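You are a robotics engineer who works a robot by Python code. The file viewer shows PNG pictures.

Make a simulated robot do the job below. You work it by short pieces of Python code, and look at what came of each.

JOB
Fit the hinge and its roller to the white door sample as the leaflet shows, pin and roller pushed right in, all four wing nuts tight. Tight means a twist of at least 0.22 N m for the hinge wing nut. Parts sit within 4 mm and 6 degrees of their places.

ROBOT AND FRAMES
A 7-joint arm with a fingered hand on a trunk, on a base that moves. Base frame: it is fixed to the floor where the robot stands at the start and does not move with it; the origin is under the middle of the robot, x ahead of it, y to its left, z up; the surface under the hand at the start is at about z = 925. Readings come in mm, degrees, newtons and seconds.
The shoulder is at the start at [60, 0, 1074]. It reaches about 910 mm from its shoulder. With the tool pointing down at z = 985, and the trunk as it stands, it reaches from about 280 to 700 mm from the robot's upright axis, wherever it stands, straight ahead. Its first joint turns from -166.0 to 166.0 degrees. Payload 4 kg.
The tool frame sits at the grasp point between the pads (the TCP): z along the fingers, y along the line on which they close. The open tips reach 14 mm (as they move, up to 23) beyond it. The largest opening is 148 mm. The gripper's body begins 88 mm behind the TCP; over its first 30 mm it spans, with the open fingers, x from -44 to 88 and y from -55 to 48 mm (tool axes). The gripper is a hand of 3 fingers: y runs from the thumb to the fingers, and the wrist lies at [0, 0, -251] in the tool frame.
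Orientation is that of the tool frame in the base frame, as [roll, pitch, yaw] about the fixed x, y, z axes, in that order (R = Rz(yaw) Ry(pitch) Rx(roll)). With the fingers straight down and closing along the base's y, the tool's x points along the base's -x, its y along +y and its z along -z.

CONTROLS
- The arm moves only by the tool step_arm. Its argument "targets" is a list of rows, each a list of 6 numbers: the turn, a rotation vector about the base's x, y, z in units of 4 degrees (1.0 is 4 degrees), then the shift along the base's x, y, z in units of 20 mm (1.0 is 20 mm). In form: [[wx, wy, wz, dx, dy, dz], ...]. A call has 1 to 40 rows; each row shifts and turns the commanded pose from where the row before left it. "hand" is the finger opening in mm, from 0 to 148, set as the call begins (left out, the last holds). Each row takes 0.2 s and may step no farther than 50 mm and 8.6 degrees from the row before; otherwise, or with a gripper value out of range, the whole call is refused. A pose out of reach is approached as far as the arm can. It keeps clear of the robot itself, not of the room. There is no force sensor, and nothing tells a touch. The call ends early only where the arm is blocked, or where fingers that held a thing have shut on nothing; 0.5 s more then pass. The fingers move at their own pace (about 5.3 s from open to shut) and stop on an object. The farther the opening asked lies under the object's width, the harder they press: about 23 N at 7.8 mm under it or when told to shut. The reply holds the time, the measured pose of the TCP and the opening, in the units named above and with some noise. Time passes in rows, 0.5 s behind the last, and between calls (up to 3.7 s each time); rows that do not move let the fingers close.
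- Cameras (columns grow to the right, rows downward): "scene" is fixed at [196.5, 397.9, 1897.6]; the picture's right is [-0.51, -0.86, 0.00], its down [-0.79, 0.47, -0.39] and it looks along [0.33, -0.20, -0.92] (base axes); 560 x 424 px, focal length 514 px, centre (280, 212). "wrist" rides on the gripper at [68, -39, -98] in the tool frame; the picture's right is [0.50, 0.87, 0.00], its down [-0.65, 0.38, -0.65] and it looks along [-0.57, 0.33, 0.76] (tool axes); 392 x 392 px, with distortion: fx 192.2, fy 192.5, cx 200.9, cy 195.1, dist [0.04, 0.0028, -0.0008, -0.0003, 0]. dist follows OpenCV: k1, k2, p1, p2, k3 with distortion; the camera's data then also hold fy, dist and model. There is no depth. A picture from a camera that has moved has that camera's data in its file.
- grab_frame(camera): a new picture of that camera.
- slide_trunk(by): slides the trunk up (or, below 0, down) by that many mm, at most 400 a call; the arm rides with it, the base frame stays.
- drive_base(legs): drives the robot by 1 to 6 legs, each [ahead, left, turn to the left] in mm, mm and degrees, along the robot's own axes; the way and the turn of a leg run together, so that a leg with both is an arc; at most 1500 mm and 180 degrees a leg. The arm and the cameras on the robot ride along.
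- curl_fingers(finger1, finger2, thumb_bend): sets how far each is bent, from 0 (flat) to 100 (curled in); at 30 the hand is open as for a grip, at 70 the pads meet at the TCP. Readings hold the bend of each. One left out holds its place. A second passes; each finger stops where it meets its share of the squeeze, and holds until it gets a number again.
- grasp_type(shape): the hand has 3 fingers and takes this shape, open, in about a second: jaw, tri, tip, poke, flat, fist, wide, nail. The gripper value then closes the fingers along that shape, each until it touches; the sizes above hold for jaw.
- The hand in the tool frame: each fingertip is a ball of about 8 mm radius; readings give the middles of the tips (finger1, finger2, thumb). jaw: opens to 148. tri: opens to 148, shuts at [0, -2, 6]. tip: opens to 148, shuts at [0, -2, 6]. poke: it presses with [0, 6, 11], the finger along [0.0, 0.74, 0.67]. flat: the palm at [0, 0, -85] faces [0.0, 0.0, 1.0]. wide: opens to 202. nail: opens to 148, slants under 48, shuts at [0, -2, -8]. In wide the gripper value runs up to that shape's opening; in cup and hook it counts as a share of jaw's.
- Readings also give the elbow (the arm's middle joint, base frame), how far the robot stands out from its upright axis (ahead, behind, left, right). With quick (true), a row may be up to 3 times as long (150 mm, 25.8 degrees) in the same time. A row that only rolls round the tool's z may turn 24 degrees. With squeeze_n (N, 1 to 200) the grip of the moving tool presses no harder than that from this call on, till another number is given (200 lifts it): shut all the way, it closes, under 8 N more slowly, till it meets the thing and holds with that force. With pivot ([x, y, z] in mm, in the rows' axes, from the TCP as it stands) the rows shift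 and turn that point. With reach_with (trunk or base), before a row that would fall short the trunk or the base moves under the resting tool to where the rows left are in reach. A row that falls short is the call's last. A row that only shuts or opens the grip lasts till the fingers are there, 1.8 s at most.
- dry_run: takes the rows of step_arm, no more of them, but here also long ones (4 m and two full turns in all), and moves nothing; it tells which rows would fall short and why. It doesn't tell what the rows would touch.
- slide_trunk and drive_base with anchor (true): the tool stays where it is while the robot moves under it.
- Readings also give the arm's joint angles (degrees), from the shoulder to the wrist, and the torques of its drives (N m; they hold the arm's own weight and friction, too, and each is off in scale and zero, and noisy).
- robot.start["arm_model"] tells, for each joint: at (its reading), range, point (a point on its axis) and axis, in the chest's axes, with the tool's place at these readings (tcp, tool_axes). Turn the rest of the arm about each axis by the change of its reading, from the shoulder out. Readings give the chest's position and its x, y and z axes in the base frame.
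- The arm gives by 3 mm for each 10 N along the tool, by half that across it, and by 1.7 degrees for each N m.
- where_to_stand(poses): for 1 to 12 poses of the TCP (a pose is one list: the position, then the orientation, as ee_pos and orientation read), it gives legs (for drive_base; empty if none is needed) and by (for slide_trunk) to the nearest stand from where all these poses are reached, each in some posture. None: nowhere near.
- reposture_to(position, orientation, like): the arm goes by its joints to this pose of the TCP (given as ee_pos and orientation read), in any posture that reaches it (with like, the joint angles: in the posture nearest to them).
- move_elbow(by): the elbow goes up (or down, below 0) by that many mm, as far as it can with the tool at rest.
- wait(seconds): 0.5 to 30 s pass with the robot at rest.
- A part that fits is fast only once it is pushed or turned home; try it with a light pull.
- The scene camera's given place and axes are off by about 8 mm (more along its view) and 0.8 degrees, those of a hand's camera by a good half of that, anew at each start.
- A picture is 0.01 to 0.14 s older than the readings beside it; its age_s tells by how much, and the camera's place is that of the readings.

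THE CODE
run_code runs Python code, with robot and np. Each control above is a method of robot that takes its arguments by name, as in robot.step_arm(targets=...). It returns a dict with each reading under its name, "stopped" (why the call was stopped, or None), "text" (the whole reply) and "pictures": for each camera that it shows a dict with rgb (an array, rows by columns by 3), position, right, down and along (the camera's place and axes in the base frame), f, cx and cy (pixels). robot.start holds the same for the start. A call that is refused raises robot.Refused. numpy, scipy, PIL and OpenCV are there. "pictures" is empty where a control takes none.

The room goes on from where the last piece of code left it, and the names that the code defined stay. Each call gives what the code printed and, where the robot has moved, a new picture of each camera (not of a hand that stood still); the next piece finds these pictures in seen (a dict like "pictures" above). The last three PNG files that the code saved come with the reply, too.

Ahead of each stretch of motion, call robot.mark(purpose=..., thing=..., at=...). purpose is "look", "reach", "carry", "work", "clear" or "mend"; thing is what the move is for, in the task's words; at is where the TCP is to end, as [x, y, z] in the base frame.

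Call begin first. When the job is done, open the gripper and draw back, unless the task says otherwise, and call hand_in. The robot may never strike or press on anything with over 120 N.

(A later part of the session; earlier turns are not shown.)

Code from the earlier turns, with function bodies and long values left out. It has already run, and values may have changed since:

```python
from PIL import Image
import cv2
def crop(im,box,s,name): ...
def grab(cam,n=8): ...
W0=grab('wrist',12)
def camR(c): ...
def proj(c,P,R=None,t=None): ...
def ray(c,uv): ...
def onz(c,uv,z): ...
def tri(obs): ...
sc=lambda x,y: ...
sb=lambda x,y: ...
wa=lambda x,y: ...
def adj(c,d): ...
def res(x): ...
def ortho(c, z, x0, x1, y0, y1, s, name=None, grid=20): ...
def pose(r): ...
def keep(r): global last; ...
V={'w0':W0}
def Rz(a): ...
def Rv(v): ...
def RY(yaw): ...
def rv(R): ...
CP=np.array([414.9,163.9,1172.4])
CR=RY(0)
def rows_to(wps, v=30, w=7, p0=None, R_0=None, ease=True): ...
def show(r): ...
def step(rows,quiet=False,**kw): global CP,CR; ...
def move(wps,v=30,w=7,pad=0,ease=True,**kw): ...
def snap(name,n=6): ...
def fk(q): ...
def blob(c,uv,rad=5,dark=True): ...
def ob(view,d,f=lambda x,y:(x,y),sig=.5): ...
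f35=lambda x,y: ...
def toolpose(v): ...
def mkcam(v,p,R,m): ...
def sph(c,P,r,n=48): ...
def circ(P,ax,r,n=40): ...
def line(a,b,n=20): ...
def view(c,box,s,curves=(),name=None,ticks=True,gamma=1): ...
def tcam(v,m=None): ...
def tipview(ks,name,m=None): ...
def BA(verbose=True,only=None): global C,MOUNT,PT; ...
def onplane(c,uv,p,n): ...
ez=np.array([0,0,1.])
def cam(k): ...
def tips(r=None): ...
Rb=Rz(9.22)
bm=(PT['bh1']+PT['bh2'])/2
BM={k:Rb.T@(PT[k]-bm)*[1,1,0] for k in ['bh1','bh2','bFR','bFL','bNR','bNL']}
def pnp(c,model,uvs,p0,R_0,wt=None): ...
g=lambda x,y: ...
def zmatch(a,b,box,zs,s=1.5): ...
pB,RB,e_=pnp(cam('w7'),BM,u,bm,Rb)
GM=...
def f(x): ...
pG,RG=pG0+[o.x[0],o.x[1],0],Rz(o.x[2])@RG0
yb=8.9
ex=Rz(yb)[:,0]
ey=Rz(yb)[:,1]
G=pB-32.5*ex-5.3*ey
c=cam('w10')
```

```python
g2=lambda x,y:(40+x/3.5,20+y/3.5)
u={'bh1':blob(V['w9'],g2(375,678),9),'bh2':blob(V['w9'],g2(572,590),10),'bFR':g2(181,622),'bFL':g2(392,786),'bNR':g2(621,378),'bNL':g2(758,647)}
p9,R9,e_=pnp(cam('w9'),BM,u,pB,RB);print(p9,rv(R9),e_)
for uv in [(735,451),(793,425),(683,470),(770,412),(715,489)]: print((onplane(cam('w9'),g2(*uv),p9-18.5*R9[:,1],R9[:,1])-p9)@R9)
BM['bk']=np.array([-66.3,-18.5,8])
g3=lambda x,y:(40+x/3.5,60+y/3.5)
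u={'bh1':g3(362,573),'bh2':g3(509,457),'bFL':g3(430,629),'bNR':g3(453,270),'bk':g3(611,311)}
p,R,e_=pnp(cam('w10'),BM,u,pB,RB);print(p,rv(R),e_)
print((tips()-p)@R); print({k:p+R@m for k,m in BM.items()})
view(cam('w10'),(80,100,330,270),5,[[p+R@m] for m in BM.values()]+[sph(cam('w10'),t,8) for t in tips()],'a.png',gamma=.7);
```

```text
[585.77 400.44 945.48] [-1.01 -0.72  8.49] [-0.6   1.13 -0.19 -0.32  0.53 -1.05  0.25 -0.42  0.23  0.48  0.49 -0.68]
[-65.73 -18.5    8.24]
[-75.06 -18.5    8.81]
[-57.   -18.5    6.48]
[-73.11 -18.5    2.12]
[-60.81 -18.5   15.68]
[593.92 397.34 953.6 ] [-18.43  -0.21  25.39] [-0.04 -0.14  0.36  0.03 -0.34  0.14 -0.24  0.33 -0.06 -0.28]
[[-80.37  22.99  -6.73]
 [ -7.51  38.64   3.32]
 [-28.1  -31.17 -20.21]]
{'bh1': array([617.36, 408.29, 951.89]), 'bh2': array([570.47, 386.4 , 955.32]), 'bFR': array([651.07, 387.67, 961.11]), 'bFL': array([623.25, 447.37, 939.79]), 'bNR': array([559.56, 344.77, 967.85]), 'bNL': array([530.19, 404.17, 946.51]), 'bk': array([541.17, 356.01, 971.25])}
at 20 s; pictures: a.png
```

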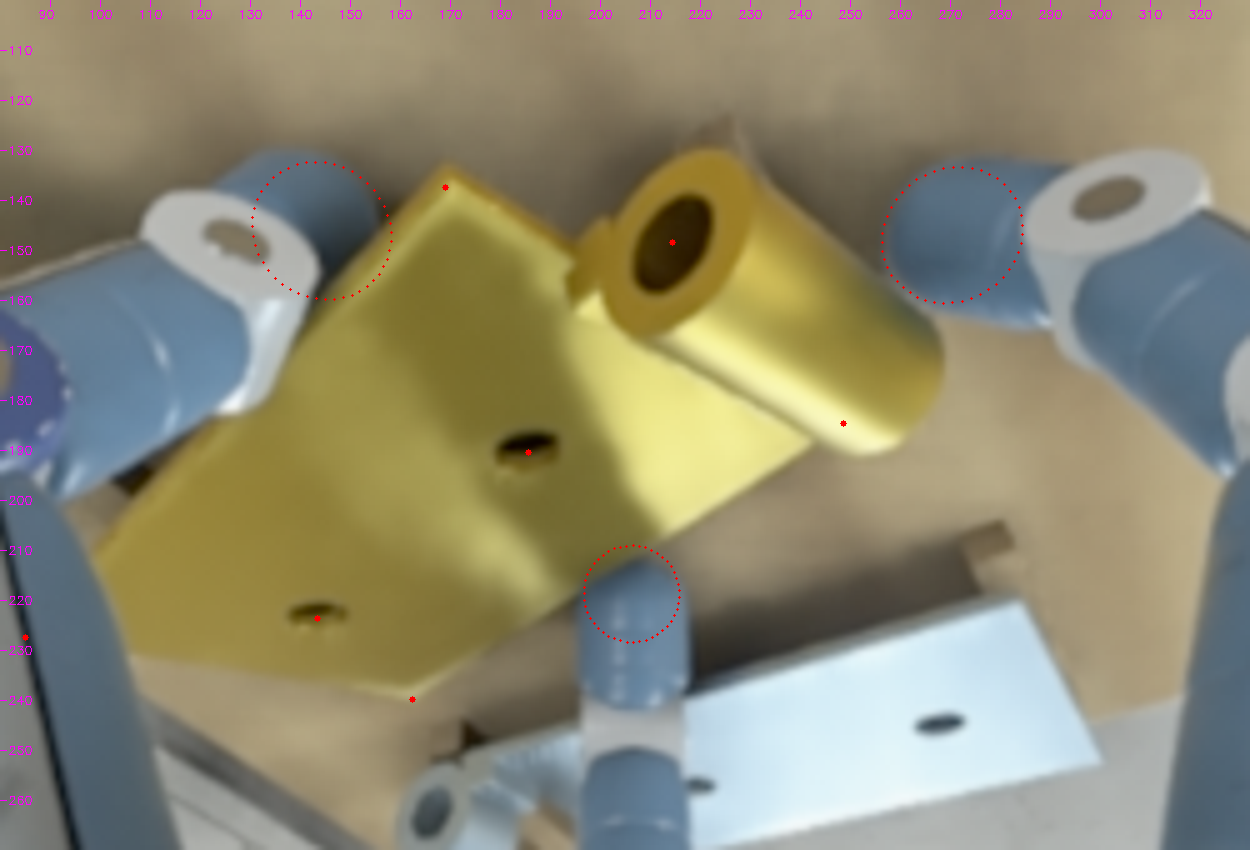

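```python
robot.mark(purpose='mend',thing='brass hinge leaf',at=CP.tolist())
r=step([[0,0,0,0,0,.06]]+[[0]*6]*3,hand=96)
snap('w11');c=cam('w11')
view(c,(60,90,330,310),4.5,[[pB+RB@m] for m in BM.values()]+[sph(c,t,8) for t in tips()],'a.png',gamma=.7);
```

```text
t 21.0 stop None | pos [554.3 388.6 951.1] err [-0.2  -0.16 -0.3 ] rerr [-0.08 -0.06  0.2 ] | gap 98.4 bend [44.0, 44.0, 43.0] 
   tips [[49.5, 28.5, 6.4], [-48.6, 28.1, 5.6], [-0.2, -56.3, 5.8]] 
   q [-19.8, 36.8, 10.3, 81.7, -7.1, 62.1, -97.5] tq [-0.25, -22.73, 0.8, -6.58, 0.04, -0.03, -0.06]
at 21 s; pictures: scene, wrist, a.png
```

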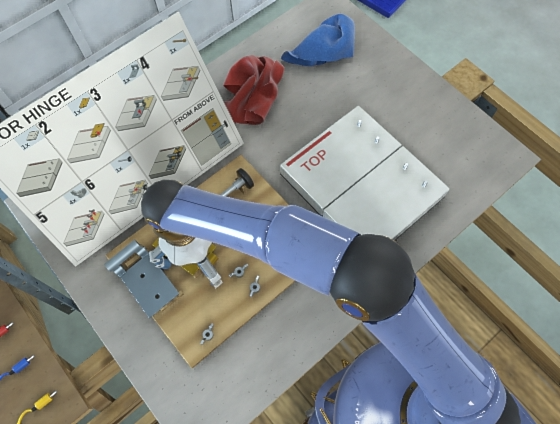

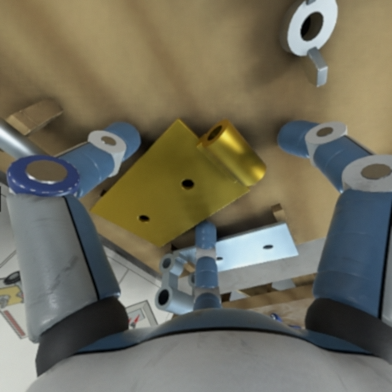

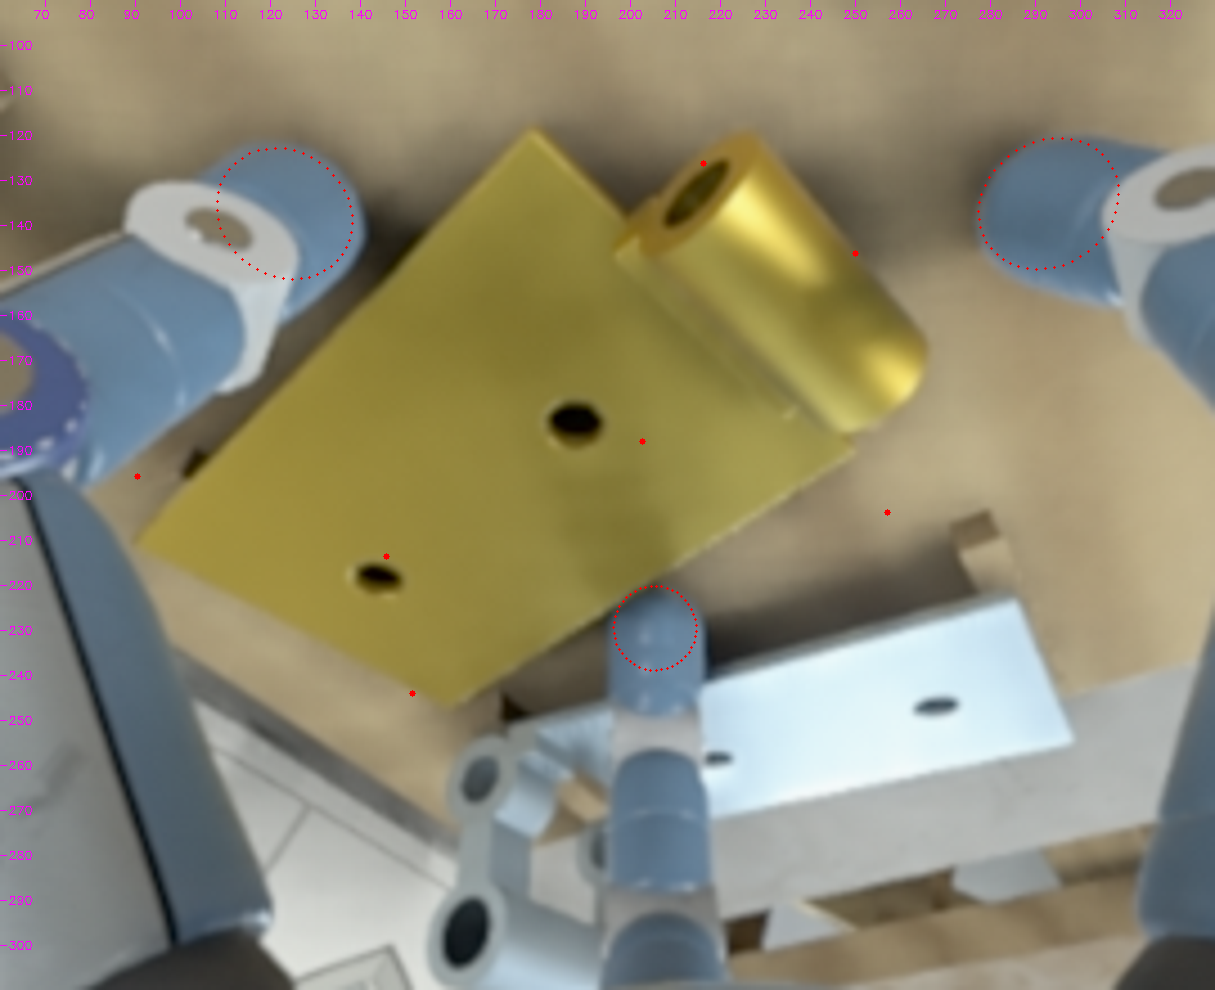

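```python
g4=lambda x,y:(60+x/4.5,90+y/4.5)
u={'bh1':g4(377,579),'bh2':g4(575,423),'bFR':g4(133,546),'bFL':g4(451,708),'bNR':g4(533,128),'bNL':g4(858,451),'bk':g4(697,193)}
pB,RB,e_=pnp(cam('w11'),BM,u,p,Rz(25));print(pB,rv(RB),e_)
c=cam('w11')
for uv in [(615,250),(640,230),(612,243),(660,198),(755,136),(700,245)]: print((onplane(c,g4(*uv),pB-18.5*RB[:,1],RB[:,1])-pB)@RB)
def planeview(c,p0,a,b,ra,rb,s,grid=5,gamma=.7):
    # picture right = a, up = b
    A=ra[0]+(np.arange(int((ra[1]-ra[0])*s))+.5)/s;B=rb[1]-(np.arange(int((rb[1]-rb[0])*s))+.5)/s
    BB,AA=np.meshgrid(B,A,indexing='ij');uv=proj(c,p0+np.outer(AA.ravel(),a)+np.outer(BB.ravel(),b))-.5
    im=cv2.remap(np.float32(c['rgb']),np.float32(uv[:,0].reshape(AA.shape)),np.float32(uv[:,1].reshape(AA.shape)),cv2.INTER_CUBIC).clip(0,255)
    im=(255*(im/255)**gamma).astype(np.uint8)
    if grid:
        for x in range(int(np.ceil(ra[0]/grid))*grid,int(ra[1])+1,grid):
            cv2.putText(im,str(x),(int((x-ra[0])*s)-10,12),0,.4,(255,0,0))
            for y in range(int(np.ceil(rb[0]/grid))*grid,int(rb[1])+1,grid): cv2.drawMarker(im,(int((x-ra[0])*s),int((rb[1]-y)*s)),(255,0,0),0,4)
        for y in range(int(np.ceil(rb[0]/grid))*grid,int(rb[1])+1,grid): cv2.putText(im,str(y),(2,int((rb[1]-y)*s)+4),0,.4,(255,0,0))
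    return im
def save(im,name): Image.fromarray(im).save(name)
save(np.hstack([planeview(cam(k),pp-18.5*RR[:,1],RR[:,0],RR[:,2],(-82,-42),(-12,24),12) for k,pp,RR in (('w9',p9,R9),('w10',p,R),('w11',pB,RB))]),'a.png')
save(planeview(cam('w4'),bm+8*ez,Rb[:,1],Rb[:,0],(-40,40),(-85,-35),12),'b.png')
```

```text
[592.34 398.9  946.33] [-1.07 -0.05 22.53] [ 0.04  0.37  0.35  0.53 -0.   -0.8  -0.29 -0.39 -0.73  0.84 -0.43 -0.28  0.59 -1.13]
[-52.54 -18.5    4.65]
[-56.86 -18.5    5.26]
[-51.99 -18.5    2.04]
[-60.38 -18.5    1.61]
[-74.51 -18.5    7.39]
[-65.2  -18.5   20.44]
at 21 s; pictures: a.png, b.png
```

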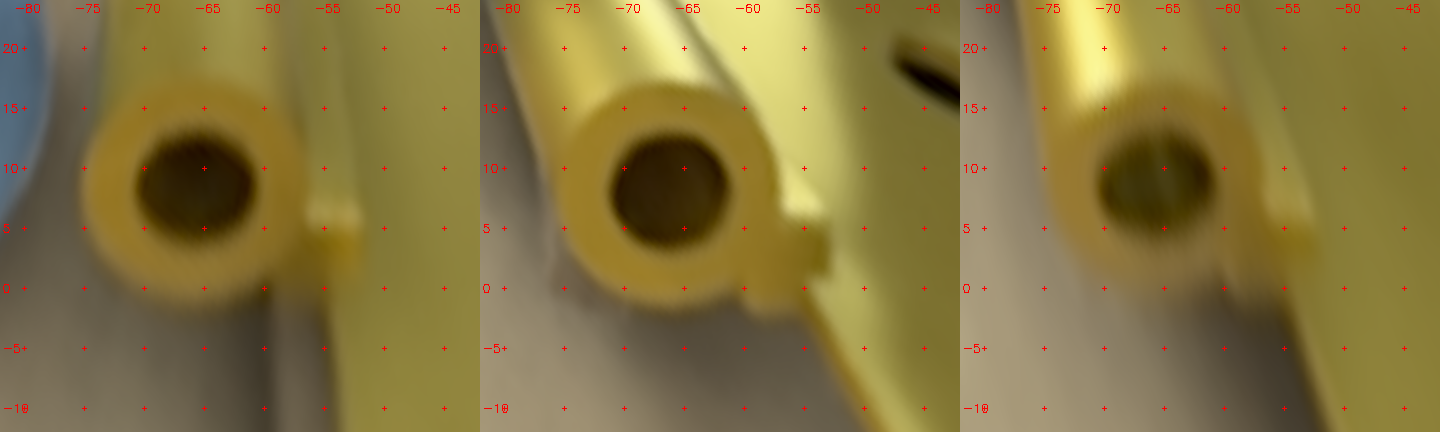

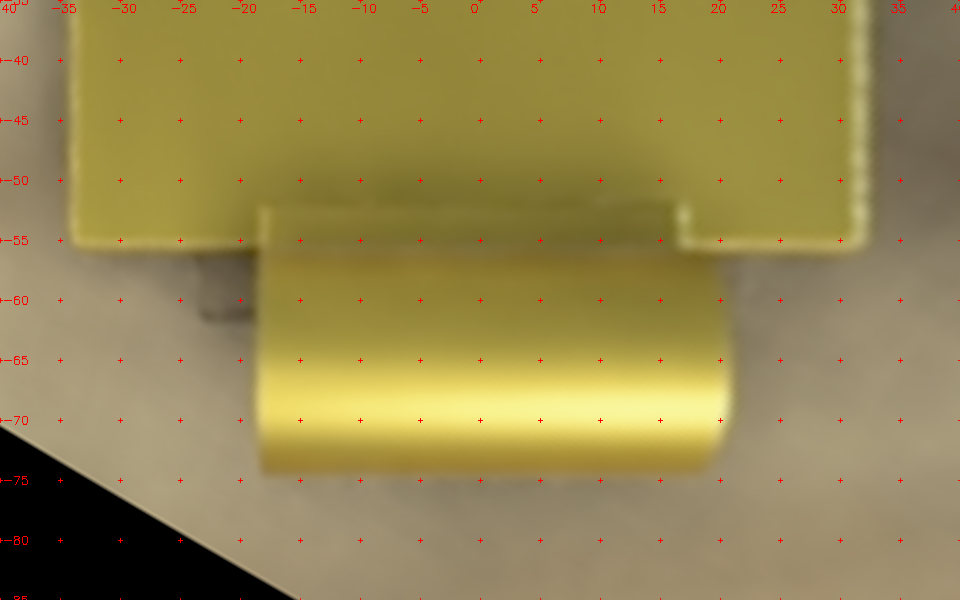

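```python
c=tcam(W0);nn=np.array([.5,-.866,0]);ee=np.array([.866,.5,0])
for r_,a,b in [(82,(356,120),None),(75.6,(352.5,122.3),(382,171.5)),(55.6,(321.4,132.3),(377,171.5)),(43.2,(301.4,139.7),(355.7,172.6)),(39.5,(293.3,143.3),(348.7,173))]:
    pa=onplane(c,a,nn*9,nn); print(r_,round(pa@ee,1),round(pa[2],1),end=' | ')
    if b: pb=onplane(c,b,nn*10,nn); print(round(pb@ee,1),round(pb[2],1))
    else: print()
FT=np.array([[8,26,-9,43,-38],[22,38.5,-10.5,51,-41],[39.5,52.6,-12.6,60,-44.8],[55.6,64,-15,65.5,-48],[75.6,75,-17,66.7,-49],[82,77,-16.5,67,-49]])
FDIR=[np.array([np.cos(a),np.sin(a),0]) for a in np.radians([30,150,-90])]
def fingers(rs):
    out=[]
    for d,r_ in zip(FDIR,np.ones(3)*rs):
        v=[np.interp(r_,FT[:,0],FT[:,i]) for i in range(1,5)]
        out.append(np.array([d*r_+6*ez,d*v[0]+v[1]*ez,d*v[2]+v[3]*ez,d*38-88*ez]))
    return out
def simview(rs,curves):
    c=tcam(W0);I=np.full((392,392,3),230,np.uint8)
    for F in fingers(rs):
        for a,b in zip(F[:-1],F[1:]):
            for P in line(a,b,12): cv2.fillPoly(I,[np.int32(proj(c,sph(c,P,9.5)))],(120,150,200))
    for cu in curves:
        for q in proj(c,cu): cv2.circle(I,(int(q[0]),int(q[1])),1,(200,0,0),-1)
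    return I
def bcurves():
    co=[BM[k] for k in ['bFR','bFL','bNL','bNR','bFR']]
    return [line(a,b) for a,b in zip(co[:-1],co[1:])]+[circ(BM[k],ez,4.75,20) for k in('bh1','bh2')]+[circ([-66,s*18.5,8],[0,1,0],9.3,30) for s in(-1,1)]
ims=[]
for rel,inner in [(-90,0),(30,0),(90,1),(-30,1)]:
    Rt=Rv([0,-18,0])@RY(rel); ax=Rv([0,-18,0])[:,0]
    pt=np.array([-66,0,8])+ax*(-5.5 if inner else 5.5)-6*Rt[:,2]
    ims.append(simview(22,[(cu-pt)@Rt for cu in bcurves()]))
save(np.hstack(ims),'a.png')
for y in (-67.5,112.5): print(y,robot.dry_run(targets=rows_to([([535,375,975],RY(y))]))['text'])
```

```text
82 76.8 -16.4 | 
75.6 75.2 -16.9 | 66.7 -49.1
55.6 64.5 -14.0 | 65.8 -48.4
43.2 56.3 -12.7 | 61.4 -45.7
39.5 52.6 -12.6 | 59.9 -44.8
-67.5 every row is in reach
fingertips at the last pose, as now bent (base frame): [[542.0, 430.0, 970.0], [580.0, 340.0, 970.0], [484.0, 353.0, 970.0]]
112.5 every row is in reach
fingertips at the last pose, as now bent (base frame): [[528.0, 319.0, 969.0], [490.0, 409.0, 969.0], [586.0, 396.0, 969.0]]
at 21 s; pictures: scene, wrist, a.png
```

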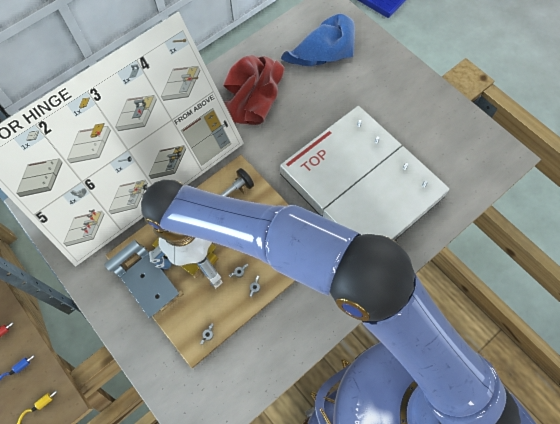

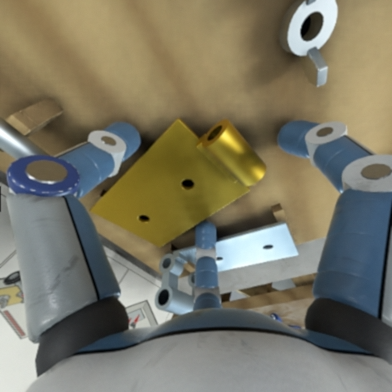

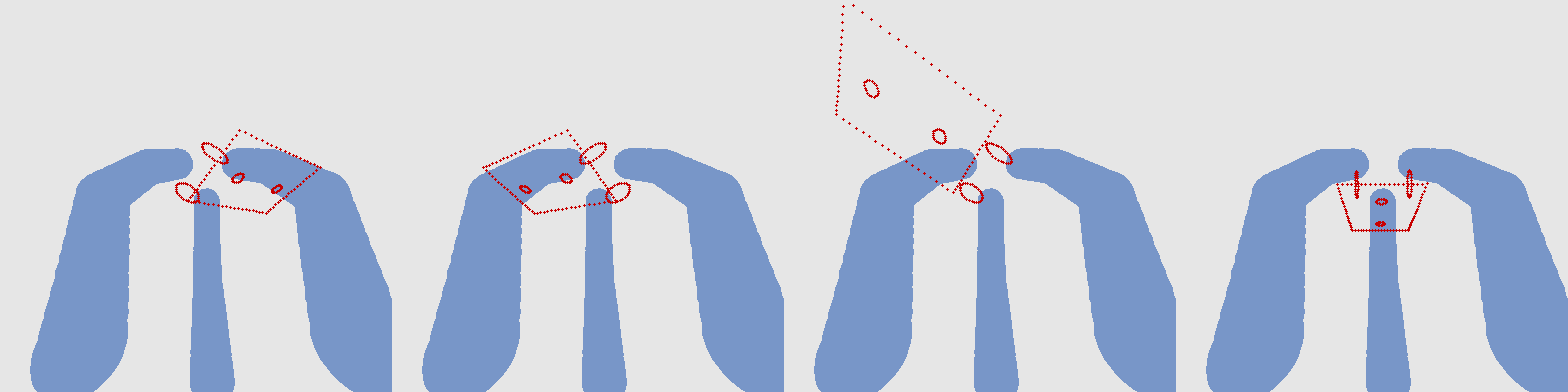

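```python
yb=22.6; RBf=Rz(yb); pB[2]=945.9
Rt=RBf@Rv([0,-19,0])@RY(90); ax=RBf@Rv([0,-19,0])[:,0]
G=pB+RBf@[-66,0,8.4]-5.4*ax-6*Rt[:,2]; print(G)
Hh=G-26*Rt[:,2]; print(Hh)
w1=[(CP+[0,-1,16],None),(CP+[-6,-4,32],RY(28)),(Hh+[0,0,4],RY(5))]
rows1=rows_to(w1,v=12,w=8)
rows2=[[0,0,-21.5/4,0,0,0]]*10
rows3=rows_to([(Hh,Rt)],w=8,p0=Hh+[0,0,4],R_0=RY(-210))
rows=rows1+rows2+rows3; print(len(rows)); print(robot.dry_run(targets=rows)['text'])
Rd=Rz(9.4-yb)@Rt
print(robot.dry_run(targets=rows+[[0,0,(9.4-yb)/4,0,-21,2]])['text'])
```

```text
[524.89 370.83 958.22]
[517.08 367.57 982.8 ]
26
every row is in reach
fingertips at the last pose, as now bent (base frame): [[513.0, 313.0, 968.0], [475.0, 403.0, 968.0], [568.0, 389.0, 996.0]]
every row is in reach
fingertips at the last pose, as now bent (base frame): [[501.0, -105.0, 1008.0], [485.0, -8.0, 1008.0], [571.0, -43.0, 1036.0]]
at 21 s; pictures: scene, wrist
```

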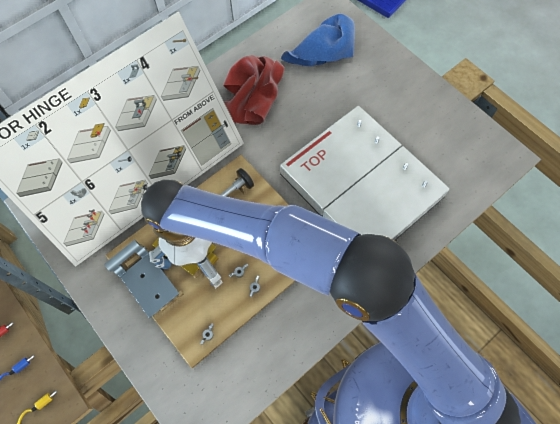

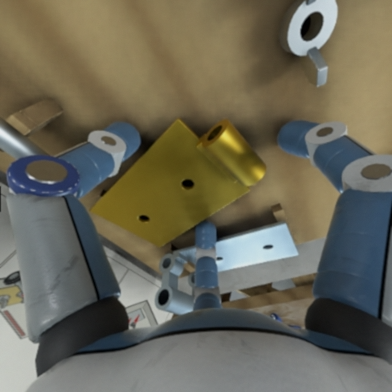

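```python
robot.mark(purpose='mend',thing='brass hinge leaf',at=G.tolist())
r=step(rows[:3])
r=step(rows[3:]+[[0]*6],hand=43)
snap('w12');c=cam('w12')
print((tips()+G-Hh-pB)@RBf)
view(c,(40,20,330,290),4,[pB+cu@RBf.T for cu in bcurves()]+[sph(c,t,8) for t in tips()],'a.png',gamma=.8);
```

```text
t 22.1 stop None | pos [551.8 385.8 975.9] err [-0.25 -0.74  1.96] rerr [-0.03 -0.14  0.05] | gap 96.6 bend [44.0, 44.0, 44.0] 
   tips [[49.5, 28.5, 6.4], [-48.6, 28.1, 5.6], [-0.2, -56.3, 5.8]] 
   q [-20.1, 34.9, 9.7, 80.7, -6.1, 64.8, -93.8] tq [-0.72, -21.79, 0.83, -7.05, -0.01, 0.03, -0.02]
t 27.2 stop None | pos [516.8 366.8 983. ] err [-0.28 -0.77  0.2 ] rerr [-0.09 -0.04  0.1 ] | gap 42.3 bend [58.0, 58.0, 59.0] 
   tips [[25.9, 15.5, 6.6], [-25.2, 14.9, 5.7], [0.0, -30.4, 6.1]] 
   q [-69.4, 23.3, -51.4, 111.2, 29.8, 37.6, 159.5] tq [-0.23, -14.95, -2.14, -6.35, 0.09, -0.29, -0.06]
[[-86.07 -26.55   1.28]
 [-85.89  24.55   2.23]
 [-42.88  -0.54  16.65]]
at 27 s; pictures: scene, wrist, a.png
```

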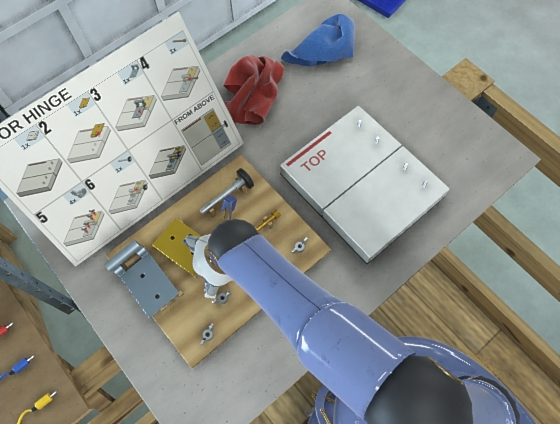

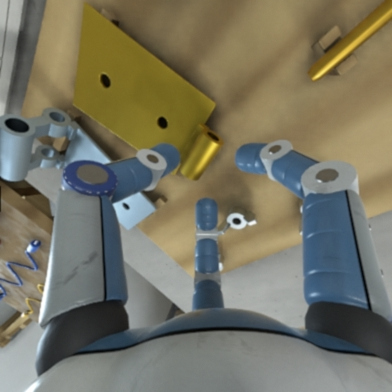

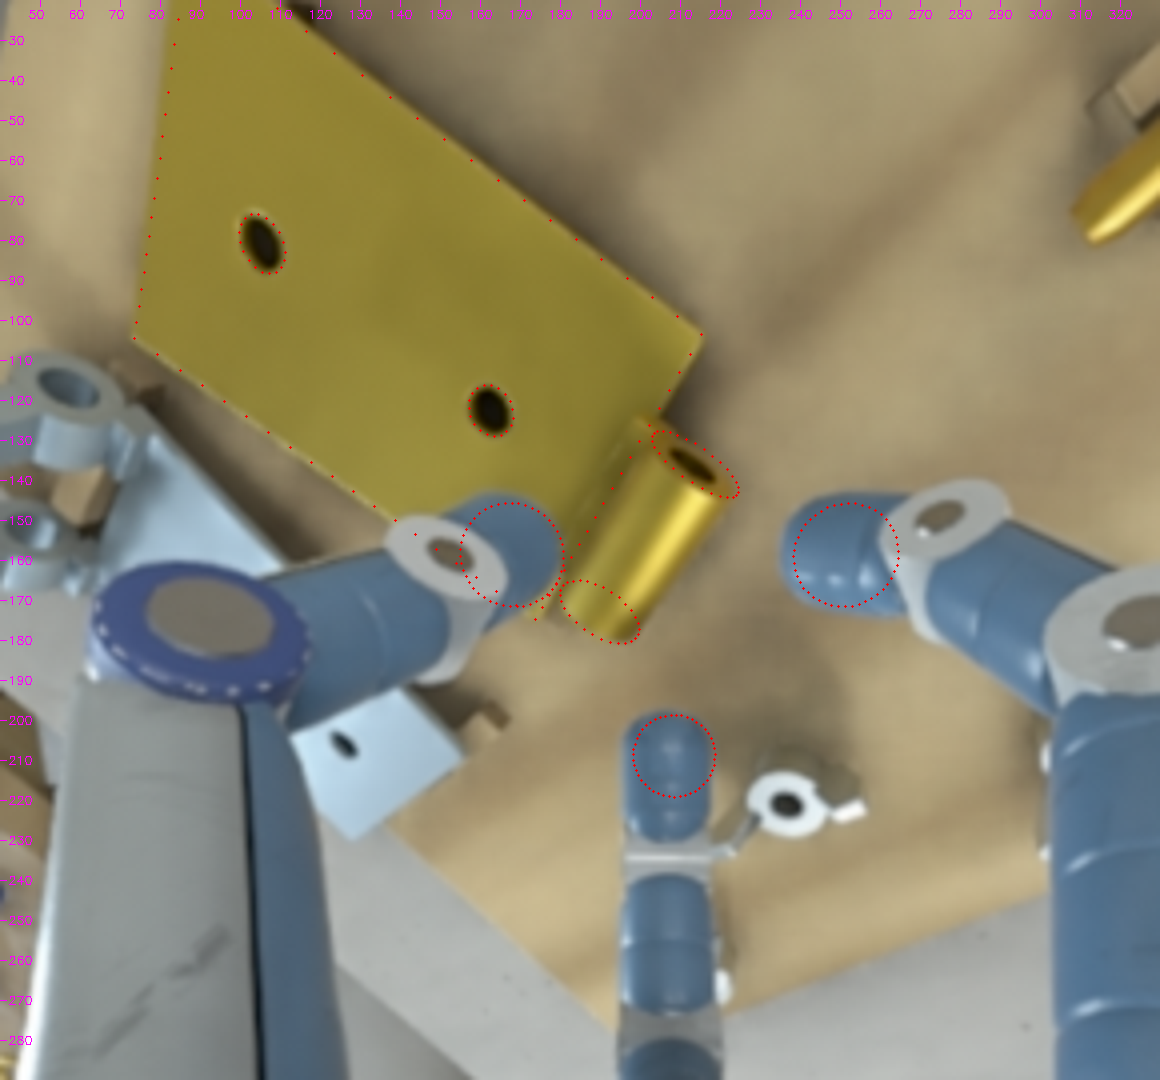

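```python
G=G+0.5*RBf[:,1]
r=move([(G,None)],v=10)
r=step([[0]*6],hand=19)
snap('w13');c=cam('w13')
print((tips()-pB)@RBf)
view(c,(30,0,300,260),4,[pB+cu@RBf.T for cu in bcurves()]+[sph(c,t,8) for t in tips()],'a.png',gamma=.8);
```

```text
t 28.5 stop None | pos [524.9 370.5 957.4] err [ 0.2  -0.79 -0.82] rerr [-0.22  0.02  0.1 ] | gap 42.3 bend [58.0, 58.0, 59.0] 
   tips [[25.9, 15.5, 6.6], [-25.2, 14.9, 5.7], [0.0, -30.4, 6.1]] 
   q [-65.8, 26.7, -47.7, 111.0, 33.9, 35.2, 156.4] tq [-0.22, -16.22, -2.3, -6.03, 0.16, -0.43, -0.07]
t 29.8 stop None | pos [525.3 371.3 959.8] err [0.6  0.01 1.58] rerr [ 0.04 -0.09  0.3 ] | gap 25.2 bend [71.0, 71.0, 63.0] 
   tips [[4.8, 7.4, -0.1], [-5.9, 7.9, 1.1], [0.1, -20.5, 4.8]] 
   q [-65.8, 26.5, -47.8, 111.0, 33.8, 35.1, 156.4] tq [-0.76, -15.38, -2.15, -5.53, 0.07, -0.3, -0.03]
[[-79.5   -4.55  11.57]
 [-79.64   6.14  10.28]
 [-51.56   0.29  16.07]]
at 30 s; pictures: scene, wrist, a.png
```

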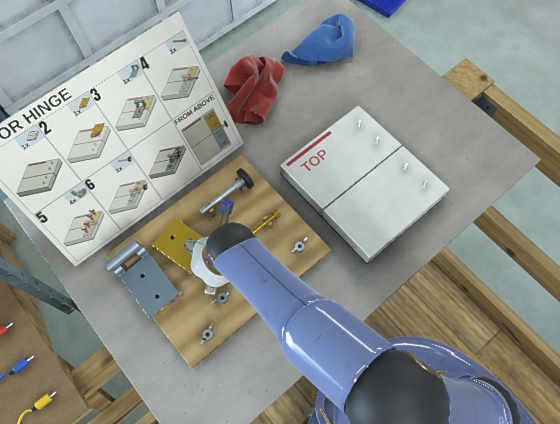

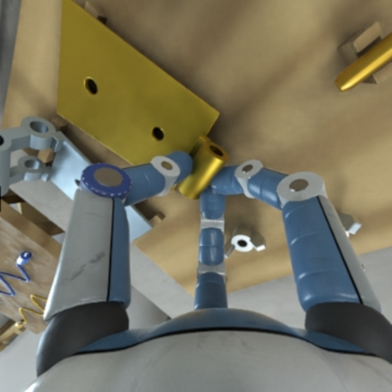

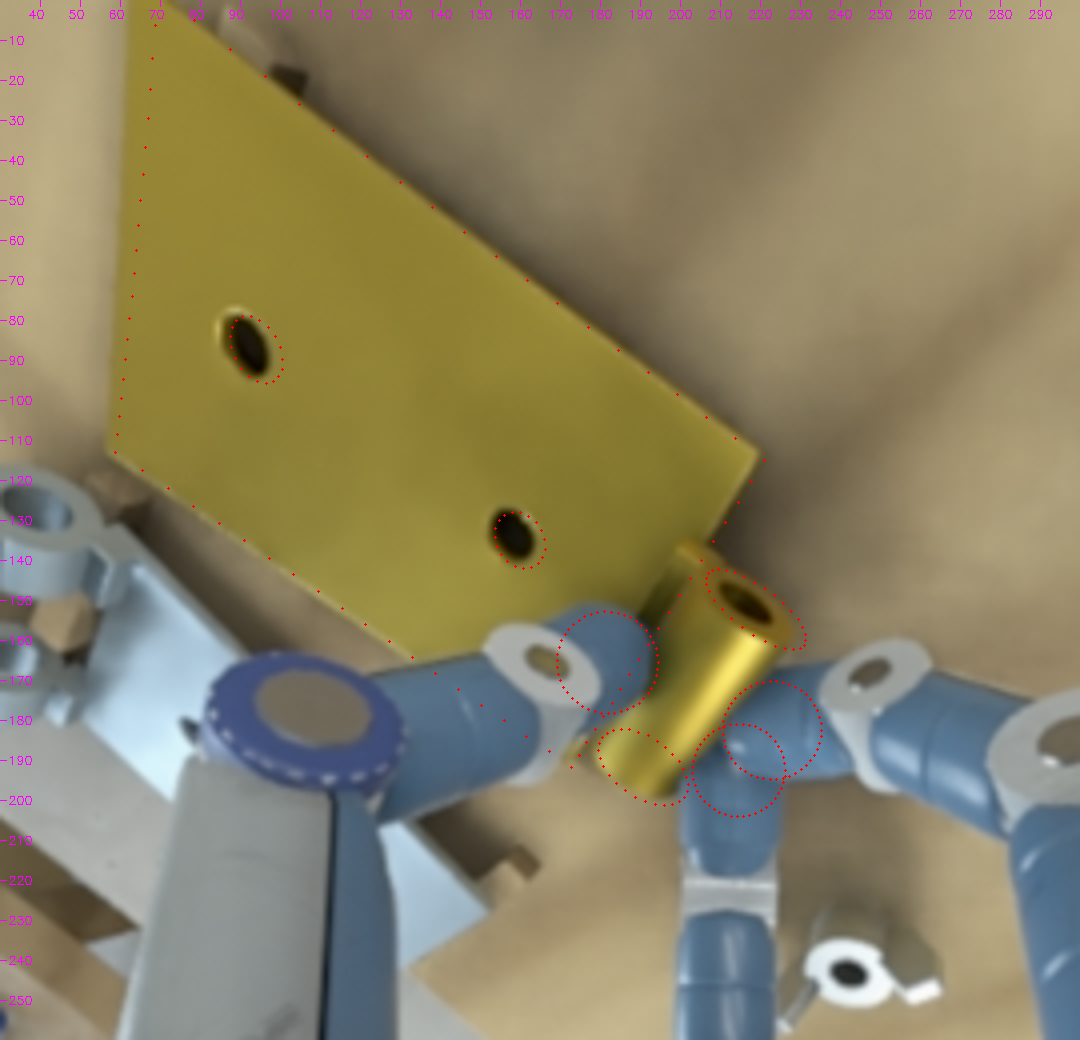

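```python
pv=CR@np.array([0,-20.5,4.8])
w=RBf[:,1]*(-10/4)/4
r=step([[0]*6]*2+[list(w)+[0,0,0]]*4,pivot=pv.tolist(),squeeze_n=4)
print((tips()-pB)@RBf)
snap('w14');c=cam('w14')
view(c,(30,0,300,260),4,[pB+cu@RBf.T for cu in bcurves()]+[sph(c,t,8) for t in tips()],'a.png',gamma=.8);
```

```text
t 31.5 stop None | pos [524.7 370.9 955.9] err [-0.64 -0.65  1.29] rerr [-0.37 -0.15  0.3 ] | gap 25.1 bend [68.0, 68.0, 63.0] 
   tips [[10.6, 9.0, 3.1], [-11.2, 10.0, 2.9], [0.1, -22.0, 5.4]] 
   q [-64.4, 21.0, -42.6, 120.7, 40.3, 17.9, 148.8] tq [-0.34, -13.45, -1.98, -4.93, -0.04, -0.41, -0.05]
[[-79.52 -10.54   3.  ]
 [-80.61  11.25   2.54]
 [-51.35   0.2   15.94]]
at 32 s; pictures: scene, wrist, a.png
```

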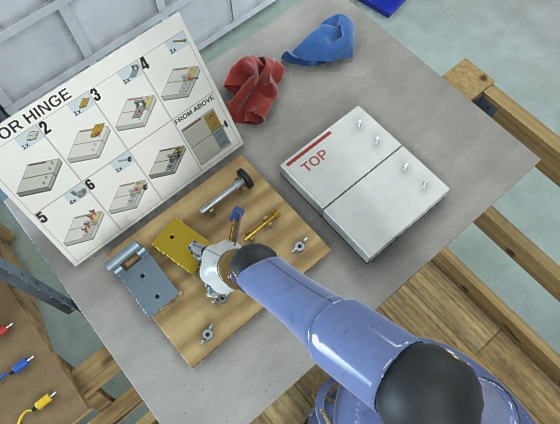

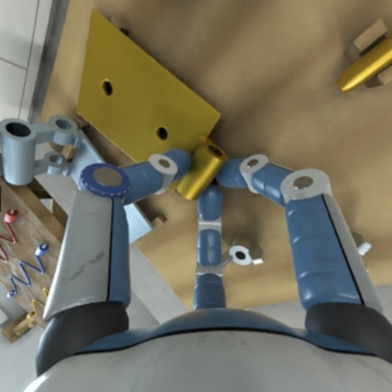

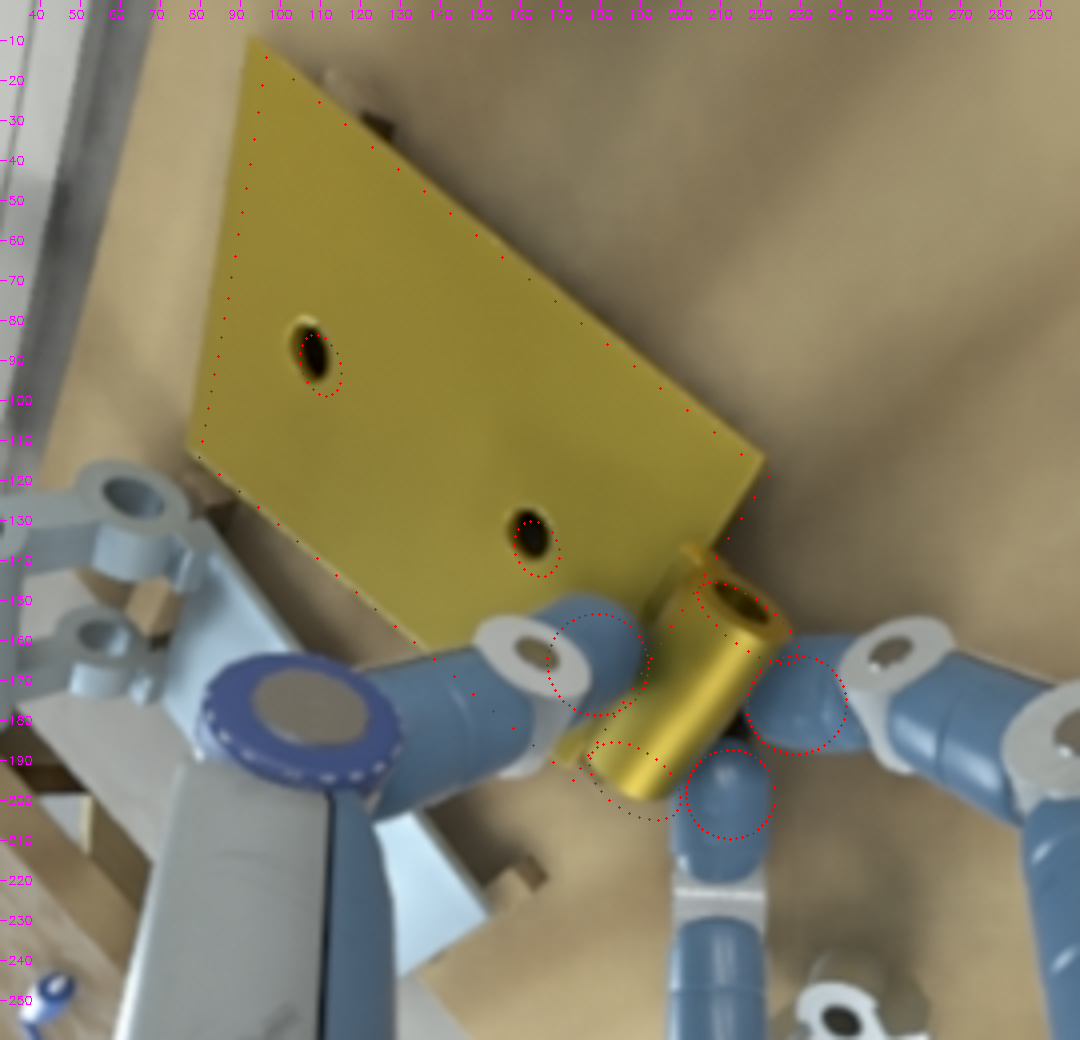

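```python
r=step([[0,0,0,0,0,-.05],[0]*6])
r=step([[0]*6]*3,hand=10,squeeze_n=200)
print((tips()-pB)@RBf)
snap('w15')
robot.mark(purpose='carry',thing='brass hinge leaf',at=(CP+[0,0,14]).tolist())
r=move([(CP+[0,0,14],None)],v=5,ease=False)
snap('w16')
save(np.hstack([view(cam(k),(50,0,270,230),3.5,[sph(cam(k),t,8) for t in tips(V[k]['r'])],gamma=.8) for k in('w15','w16')]),'a.png')
```

```text
t 32.1 stop None | pos [524.4 371.3 954.6] err [-0.94 -0.25  0.99] rerr [-0.16 -0.39  0.2 ] | gap 25.2 bend [68.0, 68.0, 62.0] 
   tips [[10.6, 9.0, 3.1], [-11.2, 8.7, 4.6], [0.1, -22.0, 5.4]] 
   q [-64.3, 21.1, -42.4, 120.7, 40.5, 17.8, 148.7] tq [-0.15, -12.3, -1.5, -4.3, 0.04, -0.22, -0.07]
t 33.1 stop None | pos [524.5 371.3 953.7] err [-0.84 -0.25  0.09] rerr [-0.16 -0.39  0.2 ] | gap 22.6 bend [71.0, 71.0, 63.0] 
   tips [[5.8, 7.5, 0.4], [-3.7, 7.8, 0.9], [-0.3, -19.1, 4.6]] 
   q [-64.0, 21.1, -42.0, 120.8, 40.7, 17.5, 148.4] tq [-0.28, -13.85, -1.48, -4.99, 0.04, -0.12, -0.08]
[[-79.56  -5.25   3.81]
 [-79.61   4.24   3.18]
 [-54.33   0.98  13.13]]
t 34.2 stop None | pos [525.1 370.7 967.9] err [-0.24 -0.85  0.29] rerr [-0.32 -0.02  0.2 ] | gap 22.1 bend [71.0, 71.0, 63.0] 
   tips [[5.8, 7.5, 0.4], [-3.7, 7.8, 0.9], [-0.2, -20.3, 6.5]] 
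   q [-67.1, 20.3, -45.7, 119.9, 37.6, 20.0, 151.4] tq [-0.53, -14.88, -1.84, -6.3, 0.08, -0.57, -0.05]
at 34 s; pictures: scene, wrist, a.png
```

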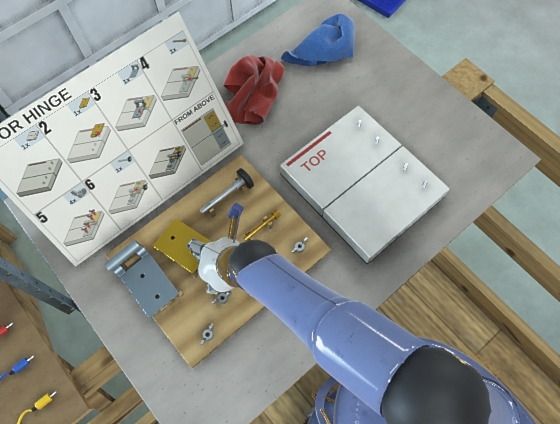

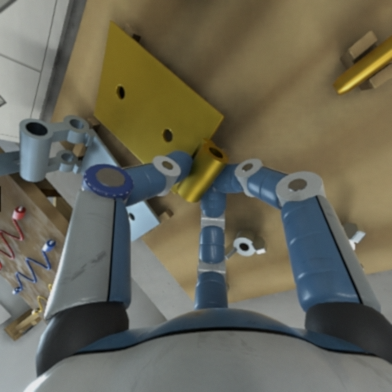

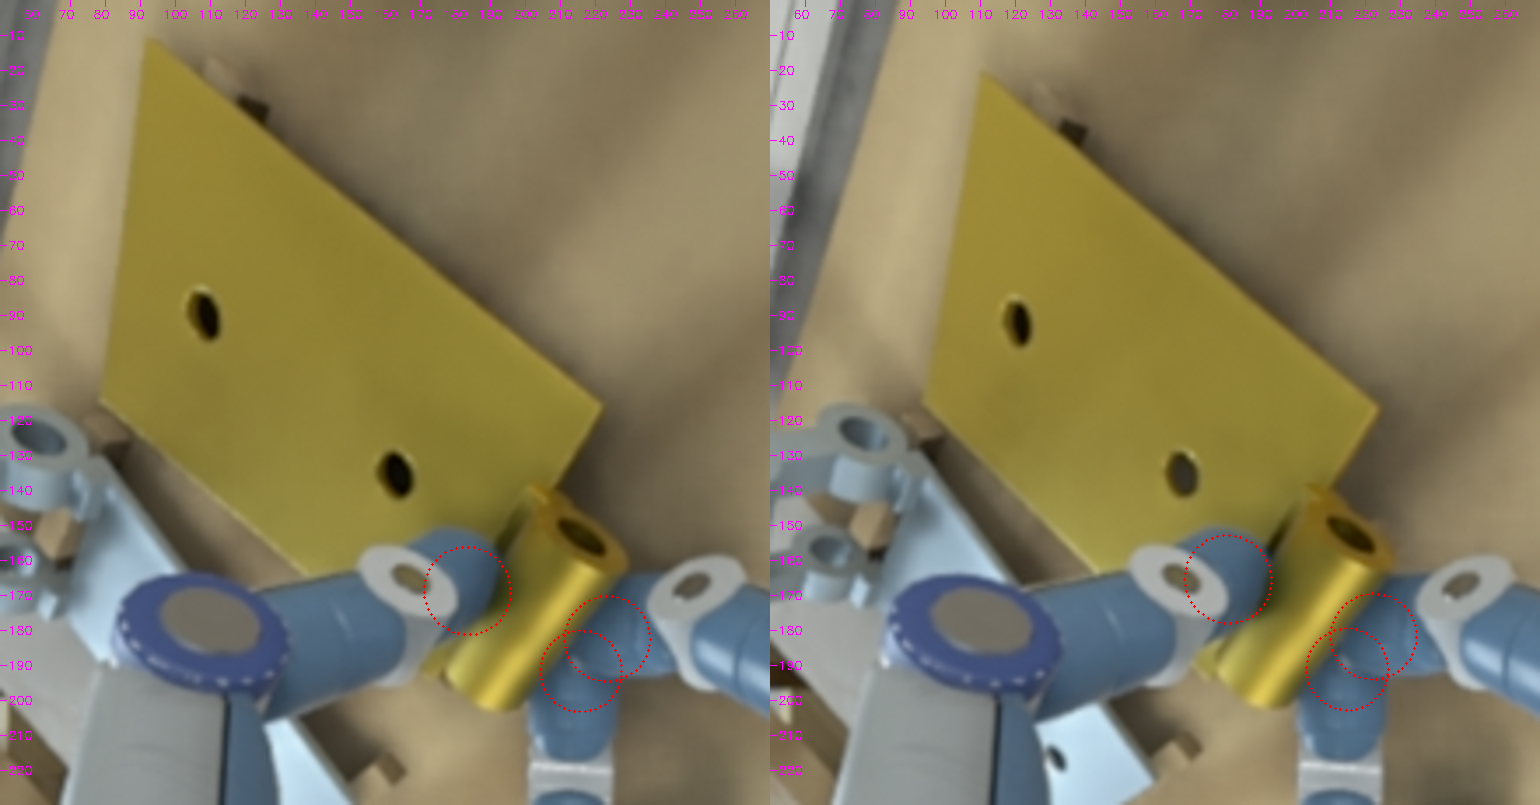

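```python
BM['bk']=np.array([-66,-18.5,8.2])
g5=lambda x,y:(50+x/3.5,y/3.5); g6=lambda x,y:(50+(x-770)/3.5,y/3.5)
for k,u in (('w15',{'bh1':g5(202,313),'bh2':g5(395,475),'bFR':g5(147,36),'bFL':g5(99,401),'bNR':g5(603,406),'bk':g5(582,538)}),('w16',{'bh1':g6(1016,322),'bh2':g6(1181,473),'bFR':g6(982,71),'bFL':g6(922,404),'bNR':g6(1380,409),'bk':g6(1351,535)})):
    p,R,e_=pnp(cam(k),BM,u,pB,RB);print(p,rv(RBf.T@R),e_,p+R@[48,0,0],p+R@[-66,0,8]); print((tips(V[k]['r'])-p)@R)
```

```text
[592.62 397.52 947.93] [-0.7   0.23  0.76] [-0.09  0.5  -0.1   0.19  0.22 -0.29  0.1  -0.73 -0.71 -0.32  0.74 -0.01] [636.69 416.54 947.74] [532.02 371.45 956.2 ]
[[-79.34  -2.84   1.42]
 [-79.26   6.66   0.91]
 [-54.07   2.95  10.92]]
[591.59 396.98 952.79] [-0.66  6.46  0.93] [-0.26 -0.09  0.28  0.91  0.32  0.    0.11 -0.76 -1.22 -0.78  0.81 -0.06] [635.33 415.99 947.39] [532.24 371.27 968.16]
[[-78.66  -3.36   2.3 ]
 [-78.5    6.14   1.78]
 [-52.38   2.23  13.45]]
at 34 s; pictures: none, as the robot has not moved
```

```python
r=move([(CP+[0.5,0,14],None)],v=5,ease=False)
snap('w17')
save(np.hstack([view(cam(k),(50,0,270,230),3.5,[sph(cam(k),t,8) for t in tips(V[k]['r'])],gamma=.8) for k in('w17','w16')]),'a.png')
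```

```text
t 35.5 stop None | pos [527.  371.3 983. ] err [ 1.16 -0.25  1.39] rerr [ 0.13 -0.05  0.2 ] | gap 21.8 bend [71.0, 72.0, 63.0] 
   tips [[6.5, 5.9, 0.8], [-4.8, 7.3, 1.4], [-0.2, -20.3, 6.5]] 
   q [-69.4, 19.0, -48.6, 118.9, 35.1, 22.1, 153.6] tq [-0.25, -14.44, -1.76, -7.06, 0.2, -0.78, -0.08]
at 35 s; pictures: scene, wrist, a.png
```

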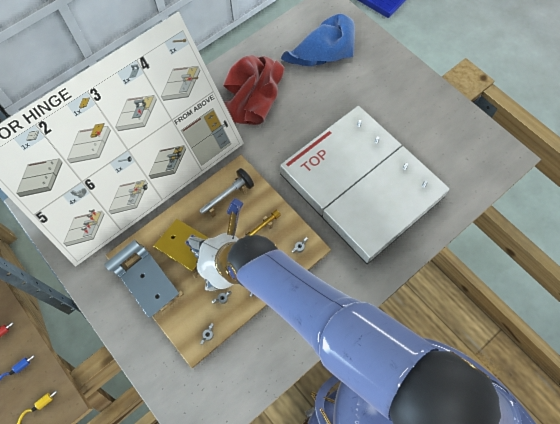

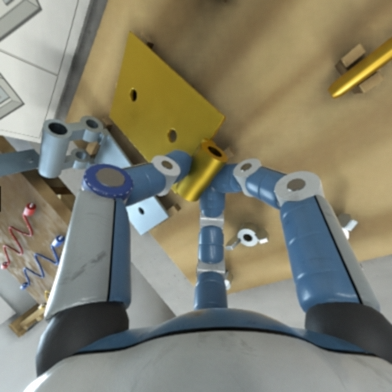

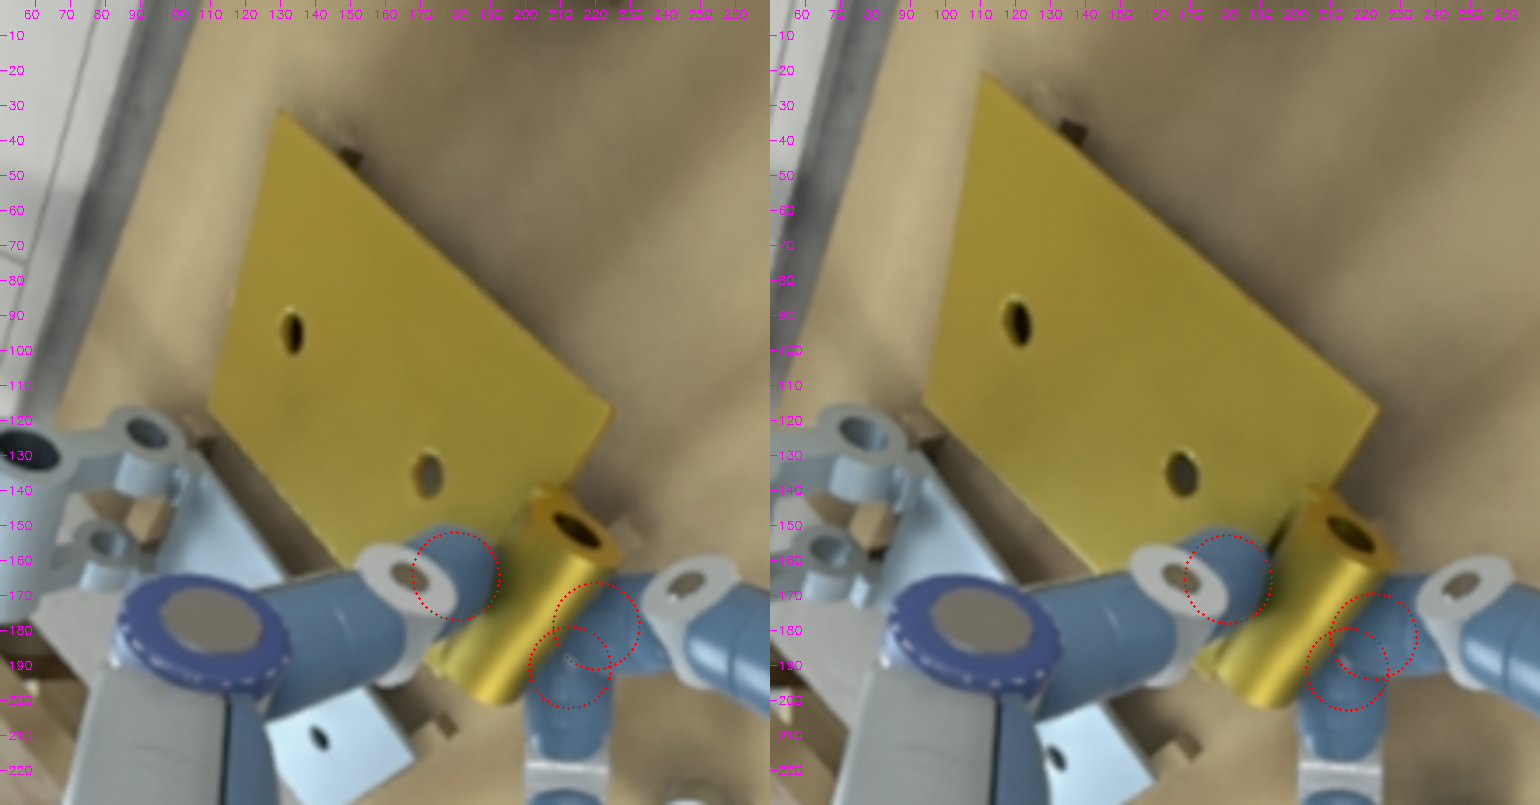

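```python
T=CP+[0,0,-27.5]-4*RBf[:,1]-1.5*RBf[:,0]
robot.mark(purpose='mend',thing='brass hinge leaf',at=T.tolist())
r=move([(T,None)],v=7)
r=step([[0,0,0,0,0,.1]],hand=42)
print((tips()-pB)@RBf)
r=move([(CP+[0,0,22],Rv(RBf[:,1]*8)@CR)],v=12,ease=False)
r=move([([560,387,995],RY(-205)),([578,402,988],RY(-156))],w=8.3,hand=107,pad=1)
snap('w18');c=cam('w18')
view(c,(40,20,380,330),3.5,[pB+cu@RBf.T for cu in bcurves()],'a.png',gamma=.8);
```

```text
t 37.0 stop None | pos [525.1 366.6 954.9] err [-0.89 -0.68  0.79] rerr [ 0.12 -0.28  0.4 ] | gap 21.8 bend [71.0, 71.0, 63.0] 
   tips [[6.5, 5.9, 0.8], [-4.8, 7.3, 1.4], [-0.2, -20.3, 6.5]] 
   q [-62.5, 20.4, -41.1, 121.4, 41.8, 17.0, 146.5] tq [-0.23, -13.1, -1.54, -4.65, 0.12, -0.24, -0.05]
t 37.6 stop None | pos [525.2 367.3 955.5] err [-0.79  0.02 -0.61] rerr [ 0.08 -0.18  0.2 ] | gap 24.1 bend [70.0, 70.0, 62.0] 
   tips [[8.5, 8.9, 2.1], [-7.4, 8.9, 1.5], [0.0, -23.8, 6.3]] 
   q [-63.0, 20.4, -41.6, 121.3, 41.4, 17.4, 146.9] tq [-0.63, -14.38, -1.98, -6.99, 0.07, -0.58, -0.04]
[[-80.85 -11.9    3.42]
 [-81.19   4.     3.95]
 [-50.28  -3.29  15.71]]
t 38.7 stop None | pos [527.6 366.  978.5] err [ 1.61 -1.28  0.39] rerr [-0.05 -0.13  0.1 ] | gap 42.5 bend [59.0, 59.0, 58.0] 
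   tips [[24.4, 13.8, 6.6], [-24.6, 14.7, 5.4], [0.4, -29.1, 5.5]] 
   q [-67.7, 23.7, -50.2, 111.9, 32.3, 34.5, 156.6] tq [-0.54, -15.52, -2.45, -6.51, 0.06, -0.35, -0.05]
t 42.2 stop None | pos [578.3 401.6 987.4] err [ 0.3 -0.4 -0.6] rerr [-0.22  0.01  0.1 ] | gap 104.2 bend [41.0, 41.0, 42.0] 
   tips [[53.6, 30.0, 6.2], [-53.6, 31.3, 6.5], [-0.2, -60.7, 5.5]] 
   q [-41.5, 41.6, -25.7, 69.8, 17.4, 72.5, 82.3] tq [-0.79, -24.37, -1.69, -6.36, 0.08, -0.14, -0.02]
at 42 s; pictures: scene, wrist, a.png
```

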